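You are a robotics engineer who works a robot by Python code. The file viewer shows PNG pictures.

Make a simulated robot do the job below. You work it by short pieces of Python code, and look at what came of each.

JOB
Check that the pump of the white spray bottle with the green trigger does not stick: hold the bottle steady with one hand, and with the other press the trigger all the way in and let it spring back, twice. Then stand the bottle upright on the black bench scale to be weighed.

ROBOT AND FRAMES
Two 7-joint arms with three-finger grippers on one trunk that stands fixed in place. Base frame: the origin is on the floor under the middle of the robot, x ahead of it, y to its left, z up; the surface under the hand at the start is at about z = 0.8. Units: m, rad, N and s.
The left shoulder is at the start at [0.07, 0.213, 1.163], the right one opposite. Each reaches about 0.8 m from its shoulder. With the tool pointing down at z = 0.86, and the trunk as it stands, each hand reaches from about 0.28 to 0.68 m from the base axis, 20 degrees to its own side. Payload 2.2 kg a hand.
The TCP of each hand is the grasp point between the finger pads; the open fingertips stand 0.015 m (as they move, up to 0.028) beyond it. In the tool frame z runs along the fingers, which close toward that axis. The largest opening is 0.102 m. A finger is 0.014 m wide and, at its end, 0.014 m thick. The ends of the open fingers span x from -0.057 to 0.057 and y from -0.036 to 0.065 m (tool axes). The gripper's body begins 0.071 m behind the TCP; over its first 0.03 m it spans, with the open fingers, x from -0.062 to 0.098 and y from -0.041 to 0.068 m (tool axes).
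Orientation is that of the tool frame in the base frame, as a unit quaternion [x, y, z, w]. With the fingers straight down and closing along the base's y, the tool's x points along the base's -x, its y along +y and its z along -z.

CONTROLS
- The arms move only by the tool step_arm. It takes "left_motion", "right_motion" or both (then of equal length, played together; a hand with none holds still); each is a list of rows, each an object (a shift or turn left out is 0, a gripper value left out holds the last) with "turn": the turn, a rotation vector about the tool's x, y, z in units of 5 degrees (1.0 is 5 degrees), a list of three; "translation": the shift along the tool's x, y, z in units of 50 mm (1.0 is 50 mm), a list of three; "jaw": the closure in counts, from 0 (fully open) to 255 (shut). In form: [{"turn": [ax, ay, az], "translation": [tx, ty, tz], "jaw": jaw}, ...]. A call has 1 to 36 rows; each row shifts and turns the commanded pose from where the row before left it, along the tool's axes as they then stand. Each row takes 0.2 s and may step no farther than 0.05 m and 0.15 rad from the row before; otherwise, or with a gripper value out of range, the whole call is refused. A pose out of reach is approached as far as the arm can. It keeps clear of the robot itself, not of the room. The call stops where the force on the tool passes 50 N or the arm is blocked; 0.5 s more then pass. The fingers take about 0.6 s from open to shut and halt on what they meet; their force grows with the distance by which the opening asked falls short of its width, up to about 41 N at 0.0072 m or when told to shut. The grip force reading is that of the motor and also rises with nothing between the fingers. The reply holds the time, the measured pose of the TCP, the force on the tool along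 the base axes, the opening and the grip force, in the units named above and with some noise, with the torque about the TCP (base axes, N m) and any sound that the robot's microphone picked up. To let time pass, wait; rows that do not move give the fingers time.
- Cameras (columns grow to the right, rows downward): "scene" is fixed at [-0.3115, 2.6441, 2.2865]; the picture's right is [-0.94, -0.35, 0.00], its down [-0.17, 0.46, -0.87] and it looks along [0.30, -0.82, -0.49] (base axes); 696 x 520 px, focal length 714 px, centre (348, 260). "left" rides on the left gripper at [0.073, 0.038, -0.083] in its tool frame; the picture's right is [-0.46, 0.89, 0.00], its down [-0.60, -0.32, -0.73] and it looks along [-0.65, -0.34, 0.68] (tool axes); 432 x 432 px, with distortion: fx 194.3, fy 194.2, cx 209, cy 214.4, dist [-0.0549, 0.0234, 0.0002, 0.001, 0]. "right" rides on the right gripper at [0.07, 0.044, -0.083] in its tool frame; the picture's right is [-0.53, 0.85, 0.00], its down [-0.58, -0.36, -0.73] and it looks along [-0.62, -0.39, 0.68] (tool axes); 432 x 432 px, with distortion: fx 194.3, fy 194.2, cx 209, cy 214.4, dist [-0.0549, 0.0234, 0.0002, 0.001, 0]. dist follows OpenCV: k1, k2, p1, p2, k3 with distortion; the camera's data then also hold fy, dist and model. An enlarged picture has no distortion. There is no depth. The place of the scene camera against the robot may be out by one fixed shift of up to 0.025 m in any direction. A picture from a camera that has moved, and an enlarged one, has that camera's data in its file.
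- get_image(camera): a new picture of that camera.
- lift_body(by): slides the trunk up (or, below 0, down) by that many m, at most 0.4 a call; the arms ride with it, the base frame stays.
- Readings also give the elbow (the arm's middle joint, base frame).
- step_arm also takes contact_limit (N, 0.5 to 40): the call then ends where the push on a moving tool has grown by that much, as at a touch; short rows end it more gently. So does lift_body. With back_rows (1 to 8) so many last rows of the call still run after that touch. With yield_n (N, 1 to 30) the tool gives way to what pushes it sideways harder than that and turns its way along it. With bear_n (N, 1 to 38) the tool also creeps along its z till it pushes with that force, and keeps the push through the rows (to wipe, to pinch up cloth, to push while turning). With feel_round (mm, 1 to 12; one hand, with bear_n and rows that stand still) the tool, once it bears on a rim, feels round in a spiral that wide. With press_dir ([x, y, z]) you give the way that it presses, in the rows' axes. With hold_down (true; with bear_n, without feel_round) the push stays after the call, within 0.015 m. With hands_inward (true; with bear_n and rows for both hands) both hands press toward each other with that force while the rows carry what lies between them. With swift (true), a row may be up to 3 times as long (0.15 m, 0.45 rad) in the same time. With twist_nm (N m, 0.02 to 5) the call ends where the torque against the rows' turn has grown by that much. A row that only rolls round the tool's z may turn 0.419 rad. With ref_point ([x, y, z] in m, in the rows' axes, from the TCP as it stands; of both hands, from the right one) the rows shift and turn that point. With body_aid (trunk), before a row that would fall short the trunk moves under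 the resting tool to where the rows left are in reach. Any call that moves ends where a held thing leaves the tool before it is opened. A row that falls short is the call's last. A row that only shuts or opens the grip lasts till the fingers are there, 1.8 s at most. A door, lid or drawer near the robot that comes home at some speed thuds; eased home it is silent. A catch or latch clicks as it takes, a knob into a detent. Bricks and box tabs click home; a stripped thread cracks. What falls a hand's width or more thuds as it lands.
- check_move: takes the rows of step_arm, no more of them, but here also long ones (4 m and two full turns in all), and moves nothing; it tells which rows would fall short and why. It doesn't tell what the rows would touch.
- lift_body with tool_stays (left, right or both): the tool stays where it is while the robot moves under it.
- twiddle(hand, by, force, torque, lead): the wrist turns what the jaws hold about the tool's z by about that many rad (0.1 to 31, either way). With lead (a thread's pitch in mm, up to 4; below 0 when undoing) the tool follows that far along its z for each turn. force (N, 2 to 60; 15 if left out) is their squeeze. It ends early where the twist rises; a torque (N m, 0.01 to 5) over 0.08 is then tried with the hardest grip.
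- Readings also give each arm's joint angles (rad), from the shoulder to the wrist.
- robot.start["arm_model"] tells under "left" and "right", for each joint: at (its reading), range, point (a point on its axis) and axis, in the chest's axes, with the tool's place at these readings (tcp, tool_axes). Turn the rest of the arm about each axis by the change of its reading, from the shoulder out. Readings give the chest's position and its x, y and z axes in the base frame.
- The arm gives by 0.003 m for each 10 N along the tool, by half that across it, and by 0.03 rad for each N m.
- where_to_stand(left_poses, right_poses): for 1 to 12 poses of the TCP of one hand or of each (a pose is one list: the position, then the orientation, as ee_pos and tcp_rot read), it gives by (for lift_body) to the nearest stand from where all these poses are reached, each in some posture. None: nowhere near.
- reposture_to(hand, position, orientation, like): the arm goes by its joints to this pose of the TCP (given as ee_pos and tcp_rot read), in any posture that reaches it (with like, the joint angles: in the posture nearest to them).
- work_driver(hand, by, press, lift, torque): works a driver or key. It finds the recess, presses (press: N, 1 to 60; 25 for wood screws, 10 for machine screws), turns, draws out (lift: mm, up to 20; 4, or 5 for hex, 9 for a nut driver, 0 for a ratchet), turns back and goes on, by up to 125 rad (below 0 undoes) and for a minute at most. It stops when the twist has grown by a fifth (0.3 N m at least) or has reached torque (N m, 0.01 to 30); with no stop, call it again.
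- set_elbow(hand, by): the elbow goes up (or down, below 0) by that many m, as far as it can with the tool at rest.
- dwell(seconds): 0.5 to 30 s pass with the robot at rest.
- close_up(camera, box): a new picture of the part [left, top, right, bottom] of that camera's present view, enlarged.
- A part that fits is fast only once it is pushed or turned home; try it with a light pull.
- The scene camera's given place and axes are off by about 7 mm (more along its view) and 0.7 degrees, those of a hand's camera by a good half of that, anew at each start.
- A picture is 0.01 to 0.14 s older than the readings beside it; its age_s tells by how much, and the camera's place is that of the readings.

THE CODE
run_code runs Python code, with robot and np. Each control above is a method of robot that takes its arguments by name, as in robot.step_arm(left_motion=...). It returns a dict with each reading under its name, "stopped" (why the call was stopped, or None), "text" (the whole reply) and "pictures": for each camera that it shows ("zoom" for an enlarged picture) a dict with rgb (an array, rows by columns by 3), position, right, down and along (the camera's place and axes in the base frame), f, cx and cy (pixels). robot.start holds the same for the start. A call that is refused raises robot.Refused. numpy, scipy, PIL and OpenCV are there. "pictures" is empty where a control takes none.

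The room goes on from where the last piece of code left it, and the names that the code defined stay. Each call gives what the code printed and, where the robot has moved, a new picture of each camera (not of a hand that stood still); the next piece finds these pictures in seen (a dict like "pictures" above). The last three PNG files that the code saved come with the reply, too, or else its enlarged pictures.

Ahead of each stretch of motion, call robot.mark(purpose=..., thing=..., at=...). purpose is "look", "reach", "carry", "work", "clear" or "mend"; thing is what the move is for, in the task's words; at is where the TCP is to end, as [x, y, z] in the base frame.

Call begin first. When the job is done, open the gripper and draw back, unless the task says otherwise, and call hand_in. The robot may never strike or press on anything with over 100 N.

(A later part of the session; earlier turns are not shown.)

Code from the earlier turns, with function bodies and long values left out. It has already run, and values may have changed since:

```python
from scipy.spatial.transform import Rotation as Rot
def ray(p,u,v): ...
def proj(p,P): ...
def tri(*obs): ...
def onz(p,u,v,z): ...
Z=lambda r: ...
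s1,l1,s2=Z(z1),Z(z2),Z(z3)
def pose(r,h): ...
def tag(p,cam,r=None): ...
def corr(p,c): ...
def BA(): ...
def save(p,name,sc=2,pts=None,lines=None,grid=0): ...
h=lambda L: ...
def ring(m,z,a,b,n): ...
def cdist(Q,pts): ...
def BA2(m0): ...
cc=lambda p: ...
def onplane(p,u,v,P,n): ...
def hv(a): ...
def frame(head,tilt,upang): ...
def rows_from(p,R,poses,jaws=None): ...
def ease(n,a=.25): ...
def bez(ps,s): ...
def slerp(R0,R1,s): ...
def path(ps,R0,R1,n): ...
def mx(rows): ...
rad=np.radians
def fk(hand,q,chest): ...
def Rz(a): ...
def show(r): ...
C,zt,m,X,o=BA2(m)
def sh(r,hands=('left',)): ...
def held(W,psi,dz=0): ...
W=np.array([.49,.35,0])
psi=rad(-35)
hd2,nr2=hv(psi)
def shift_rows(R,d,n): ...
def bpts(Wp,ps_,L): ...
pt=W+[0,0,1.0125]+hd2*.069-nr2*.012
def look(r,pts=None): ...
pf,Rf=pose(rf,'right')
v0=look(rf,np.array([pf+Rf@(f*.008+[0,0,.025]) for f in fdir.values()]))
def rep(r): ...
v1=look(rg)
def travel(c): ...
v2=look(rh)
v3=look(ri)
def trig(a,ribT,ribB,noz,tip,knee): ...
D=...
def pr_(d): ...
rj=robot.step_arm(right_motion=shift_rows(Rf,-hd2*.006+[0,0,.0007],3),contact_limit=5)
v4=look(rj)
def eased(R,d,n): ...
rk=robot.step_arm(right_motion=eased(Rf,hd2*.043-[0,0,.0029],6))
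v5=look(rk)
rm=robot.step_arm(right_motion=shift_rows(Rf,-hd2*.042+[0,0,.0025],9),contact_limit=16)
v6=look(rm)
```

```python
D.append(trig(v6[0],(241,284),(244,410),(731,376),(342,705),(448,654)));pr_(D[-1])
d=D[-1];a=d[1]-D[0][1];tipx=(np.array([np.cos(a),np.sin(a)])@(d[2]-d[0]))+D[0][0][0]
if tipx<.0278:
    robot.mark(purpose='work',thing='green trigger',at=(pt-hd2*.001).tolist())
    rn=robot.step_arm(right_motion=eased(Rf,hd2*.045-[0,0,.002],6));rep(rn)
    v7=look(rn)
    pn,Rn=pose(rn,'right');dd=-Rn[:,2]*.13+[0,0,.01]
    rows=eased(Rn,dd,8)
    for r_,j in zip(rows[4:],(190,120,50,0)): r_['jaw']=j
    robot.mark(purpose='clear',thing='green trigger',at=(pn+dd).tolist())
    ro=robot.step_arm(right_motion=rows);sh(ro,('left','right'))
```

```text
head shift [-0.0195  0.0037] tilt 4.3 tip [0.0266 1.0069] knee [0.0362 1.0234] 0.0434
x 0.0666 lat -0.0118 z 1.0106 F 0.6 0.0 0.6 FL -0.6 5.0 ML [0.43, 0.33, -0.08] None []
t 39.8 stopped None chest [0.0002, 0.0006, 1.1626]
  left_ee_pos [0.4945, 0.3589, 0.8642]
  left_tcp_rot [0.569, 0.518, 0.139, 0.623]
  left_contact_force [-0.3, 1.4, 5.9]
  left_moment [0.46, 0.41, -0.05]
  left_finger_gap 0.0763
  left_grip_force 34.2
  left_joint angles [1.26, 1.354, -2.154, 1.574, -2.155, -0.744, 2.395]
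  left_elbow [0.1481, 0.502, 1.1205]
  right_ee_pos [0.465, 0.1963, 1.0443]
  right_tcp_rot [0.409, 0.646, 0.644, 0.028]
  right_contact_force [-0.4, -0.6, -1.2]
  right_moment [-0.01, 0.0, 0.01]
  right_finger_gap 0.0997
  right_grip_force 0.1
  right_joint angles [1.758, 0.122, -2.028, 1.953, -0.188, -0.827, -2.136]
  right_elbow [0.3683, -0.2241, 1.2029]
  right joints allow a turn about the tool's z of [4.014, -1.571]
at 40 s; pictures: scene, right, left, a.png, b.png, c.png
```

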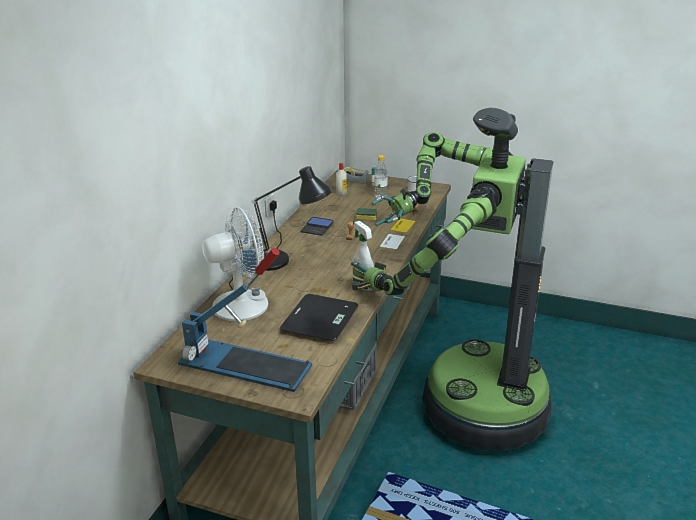

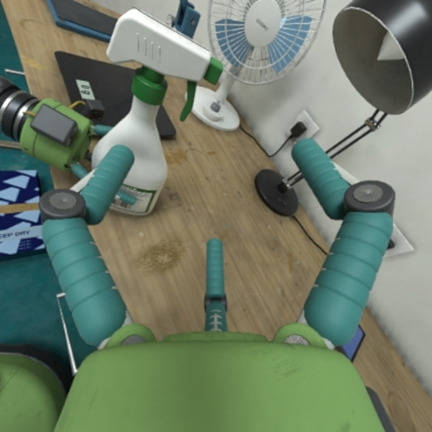

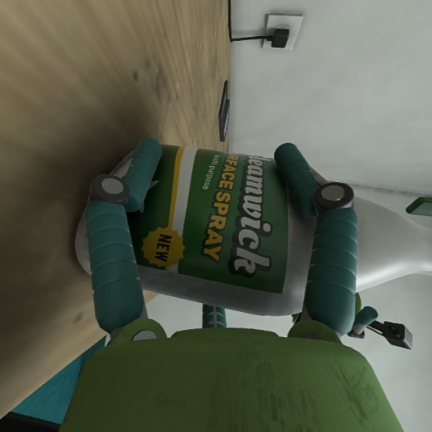

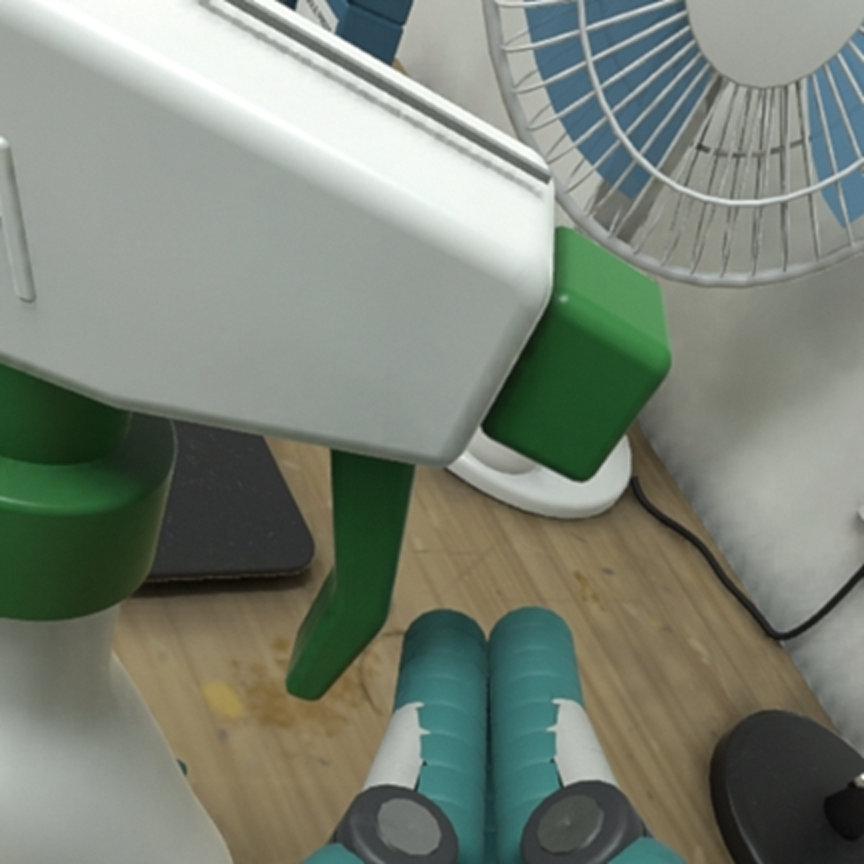

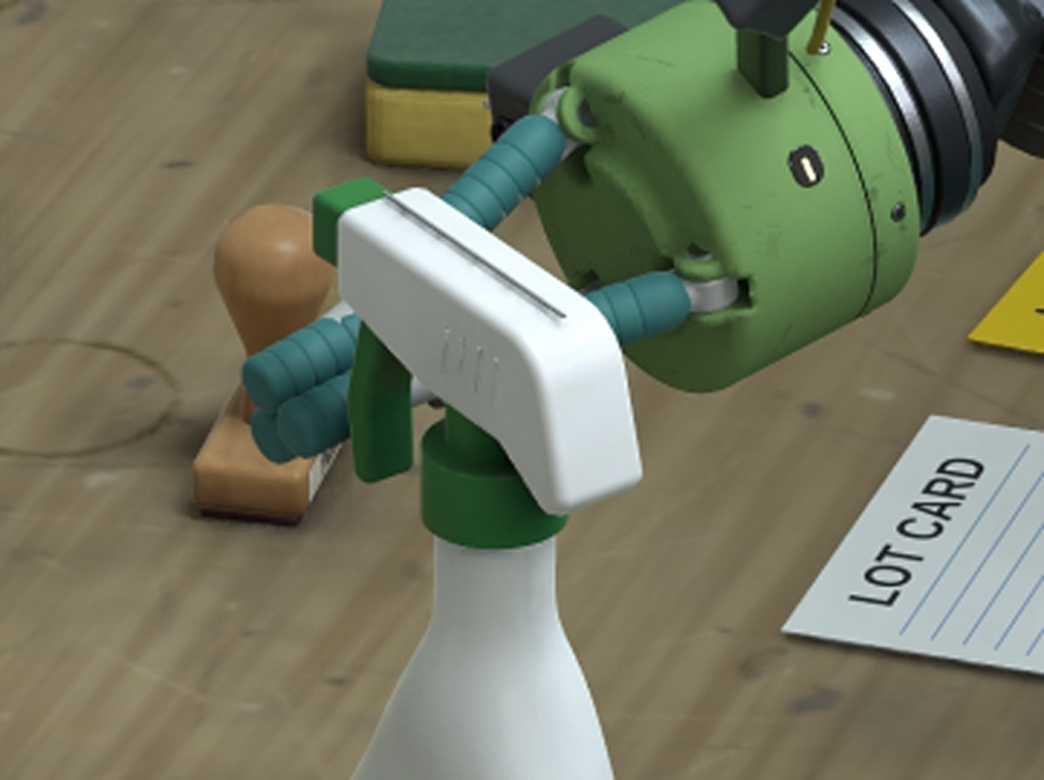

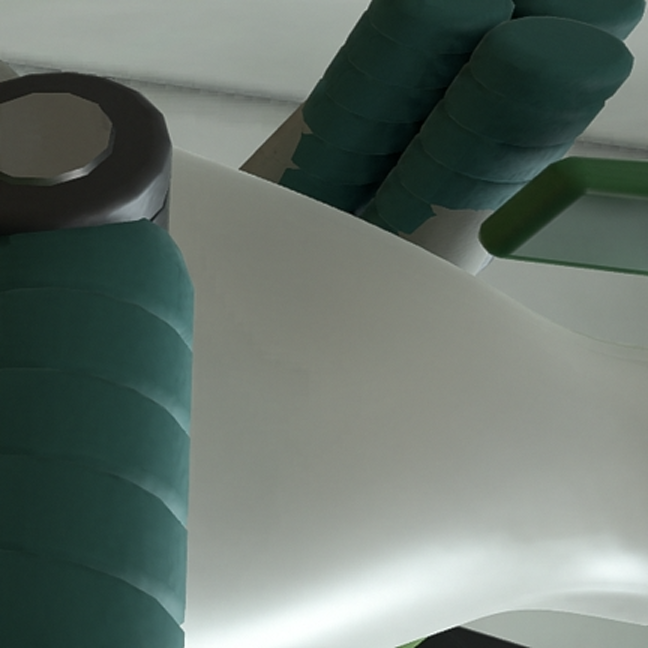

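```python
cor=np.array([onz(cc(s2),u,v,.8195) for u,v in [(238,303),(412,334),(331,459),(148,422)]]);print(cor.mean(0))
p0,R0=held(W,psi,-.002)
G=np.array([cor.mean(0)[0]+.005,cor.mean(0)[1],0]);psg=rad(10);hd3,nr3=hv(psg)
p1,R1=held(G,psg,.019);R1=Rot.from_rotvec(nr3*rad(1.8)).as_matrix()@R1
ph=p1+[0,0,.007]
n=18
ps=[(bez([p0,p0+[0,0,.085],ph+[0,0,.05],ph],s),slerp(R0,R1,s*s*(3-2*s))) for s in ease(n)]
print(np.array([p for p,R in ps]))
rl=rows_from(p0,R0,ps);print(mx(rl))
ck=robot.check_move(left_motion=rl)['text'];print(ck)
if 'every row' in ck and all(p[2]>.9 for p,R in ps if .42<p[1]<.62):
    robot.mark(purpose='carry',thing='white spray bottle',at=p1.tolist())
    rp=robot.step_arm(left_motion=rl);sh(rp);print(ph)
    s11=tag(Z(robot.close_up(camera='scene',box=[265,235,405,350])),'scene')
    save(s11,'a.png',1.5,lines=[ring([G[0],G[1],psg],m[8]+.026,m[9],m[9],2),ring([G[0],G[1],psg],m[7]+.026,*m[3:6])])
```

```text
[0.557  0.6353 0.8195]
[[0.4963 0.3592 0.866 ]
 [0.4967 0.3608 0.8741]
 [0.498  0.3667 0.8853]
 [0.5007 0.379  0.8971]
 [0.5048 0.3973 0.9075]
 [0.5098 0.4199 0.9156]
 [0.5155 0.4457 0.9217]
 [0.5217 0.4737 0.9256]
 [0.5282 0.5027 0.9276]
 [0.5346 0.5318 0.9278]
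 [0.5409 0.5598 0.9261]
 [0.5466 0.5856 0.9228]
 [0.5516 0.6082 0.9179]
 [0.5556 0.6264 0.9115]
 [0.5584 0.6386 0.9043]
 [0.5597 0.6444 0.8975]
 [0.56   0.646  0.8927]
 [0.56   0.6462 0.891 ]]
(np.float64(0.02983516358963037), np.float64(0.07955711142481019))
every row is in reach
t 43.8 stopped None chest [0.001, 0.0012, 1.1622]
  left_ee_pos [0.5594, 0.6469, 0.8884]
  left_tcp_rot [0.327, 0.704, 0.361, 0.518]
  left_contact_force [0.7, -0.4, -7.6]
  left_moment [0.09, 0.02, 0.0]
  left_finger_gap 0.0763
  left_grip_force 34.9
  left_joint angles [1.211, 1.279, -2.061, 0.986, -1.618, -0.581, 2.468]
  left_elbow [0.1678, 0.4968, 1.1107]
  left joints allow a turn about the tool's z of [5.411, -0.524]
[0.56   0.6462 0.891 ]
at 44 s; pictures: scene, left, a.png
```

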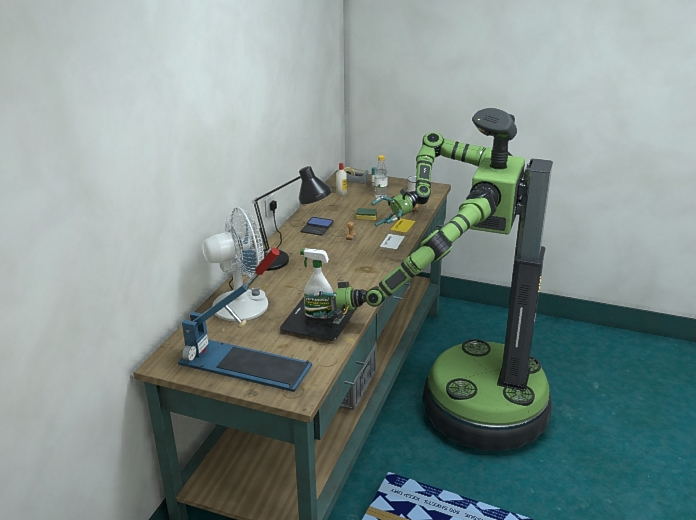

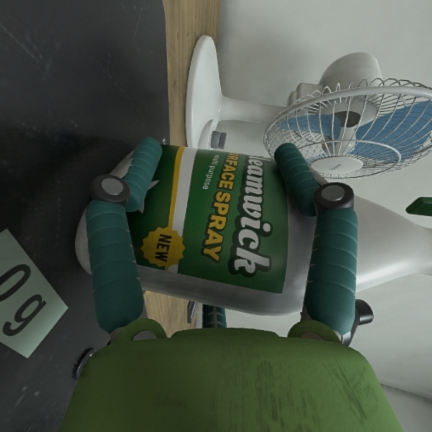

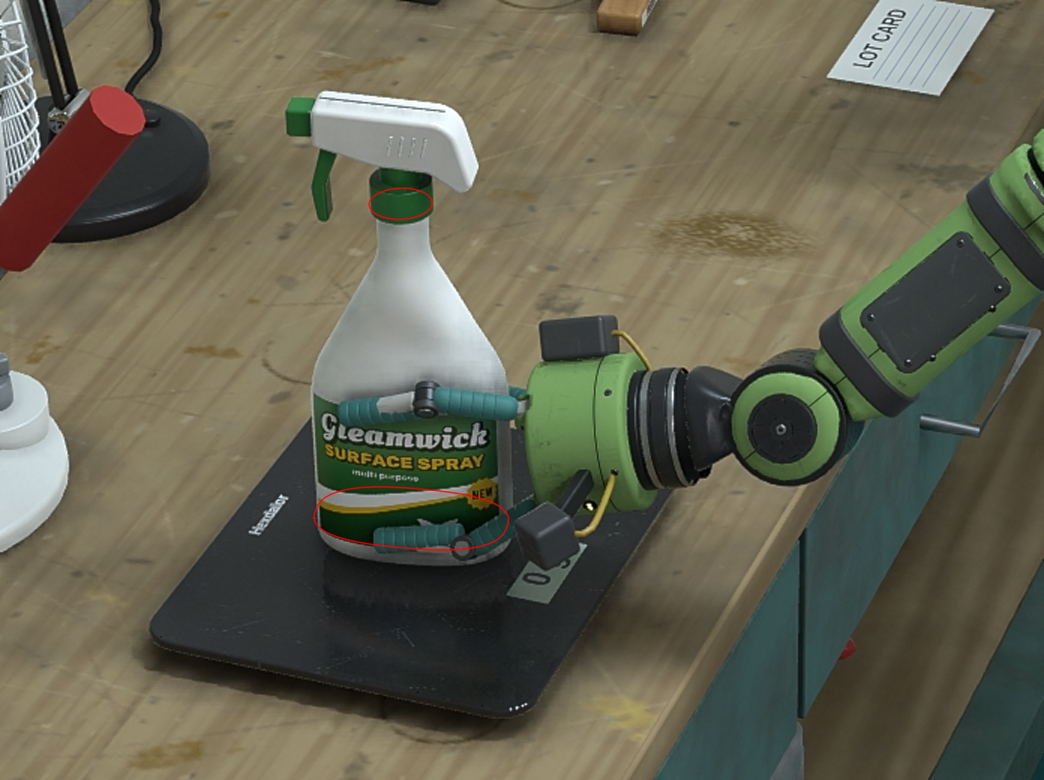

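```python
pq,Rq=pose(rp,'left')
rq=robot.step_arm(left_motion=shift_rows(Rq,[0,0,-.008],8),contact_limit=4);sh(rq)
```

```text
t 45.7 stopped None chest [0.0006, 0.0007, 1.1623]
  left_ee_pos [0.5591, 0.6468, 0.8825]
  left_tcp_rot [0.328, 0.703, 0.361, 0.518]
  left_contact_force [0.1, 1.0, -4.2]
  left_moment [0.15, 0.02, -0.01]
  left_finger_gap 0.0763
  left_grip_force 35.0
  left_joint angles [1.185, 1.257, -2.063, 0.953, -1.609, -0.602, 2.477]
  left_elbow [0.1791, 0.4933, 1.106]
  left joints allow a turn about the tool's z of [5.411, -0.524]
at 46 s; pictures: scene, left
```

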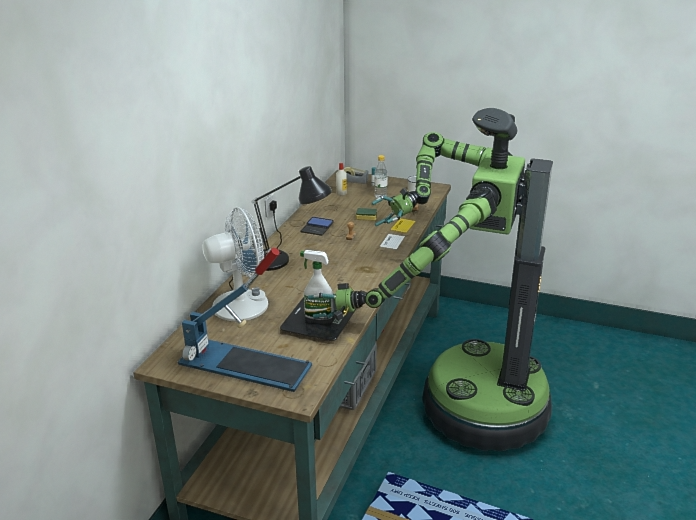

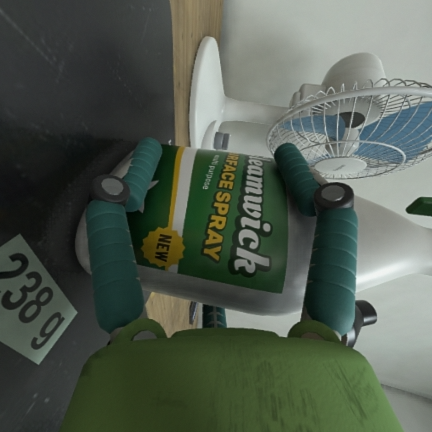

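```python
pq,Rq=pose(rq,'left');dd=-Rq[:,2]*.165+[0,0,.015]
robot.mark(purpose='clear',thing='white spray bottle',at=(pq+dd).tolist())
rs=robot.step_arm(left_motion=[{'jaw':0}]);sh(rs)
if rs['left_finger_gap']>.097:
    rt=robot.step_arm(left_motion=eased(Rq,dd+nr3*.003,10));sh(rt)
    s12=Z(robot.close_up(camera='scene',box=[265,235,405,350]))
    s13=Z(robot.close_up(camera='scene',box=[130,140,470,420]))
```

```text
t 47.5 stopped None chest [0.0004, -0.0007, 1.1631]
  left_ee_pos [0.5592, 0.6466, 0.8801]
  left_tcp_rot [0.328, 0.703, 0.36, 0.518]
  left_contact_force [0.4, -0.1, 0.1]
  left_mean force [-0.03, 0.14, -0.81]
  left_moment [0.0, 0.02, 0.01]
  left_finger_gap 0.0995
  left_grip_force 0.0
  left_joint angles [1.176, 1.244, -2.063, 0.939, -1.609, -0.609, 2.485]
  left_elbow [0.1746, 0.4938, 1.1033]
  left joints allow a turn about the tool's z of [5.411, -0.524]
t 49.9 stopped None chest [0.0004, -0.0008, 1.1628]
  left_ee_pos [0.3996, 0.6228, 0.9299]
  left_tcp_rot [0.328, 0.703, 0.362, 0.517]
  left_contact_force [-0.6, 0.8, -0.7]
  left_moment [-0.01, 0.01, 0.01]
  left_finger_gap 0.0995
  left_grip_force 0.0
  left_joint angles [1.208, 1.848, -2.018, 1.651, -1.642, -0.599, 2.185]
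  left_elbow [0.0122, 0.5096, 1.1714]
  left joints allow a turn about the tool's z of [5.236, -0.698]
at 50 s; pictures: scene, left, 096_zoom.png, 097_zoom.png
```

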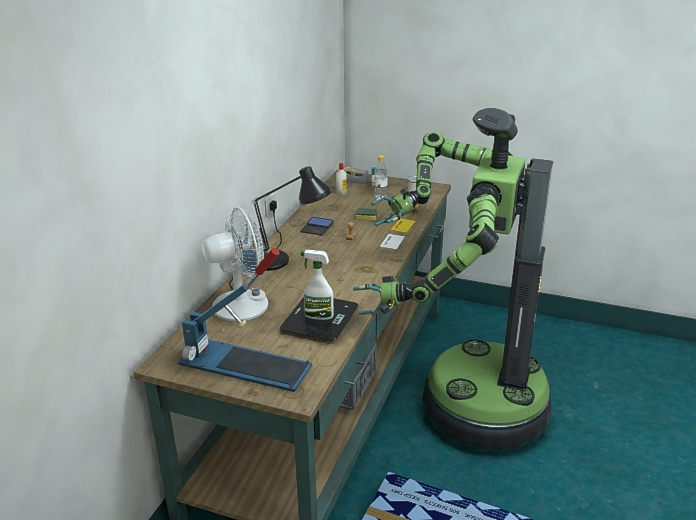

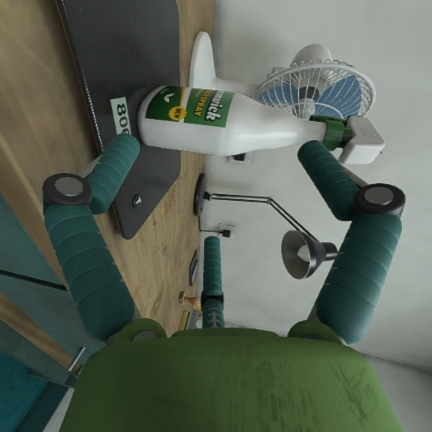

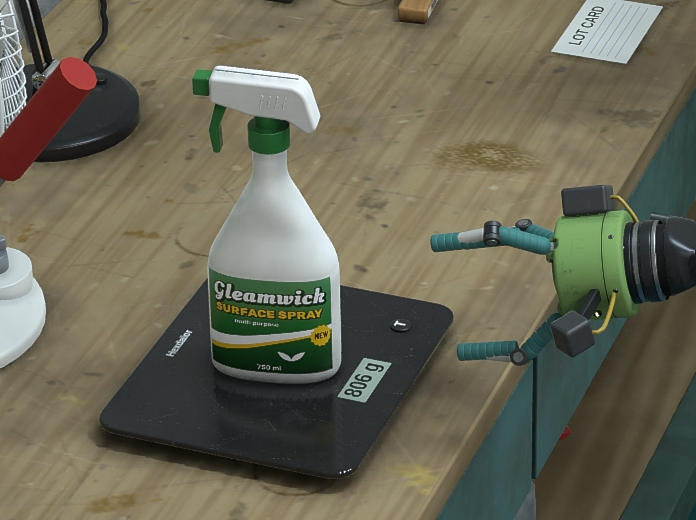

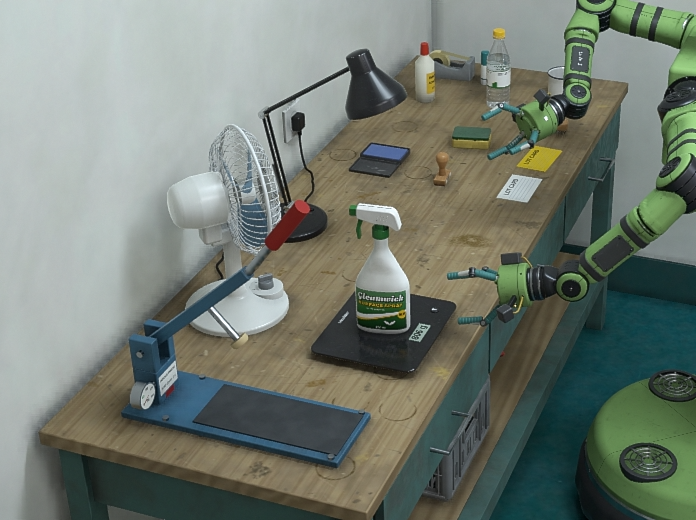

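Request:
hand_in()

```text
Handed in.
```

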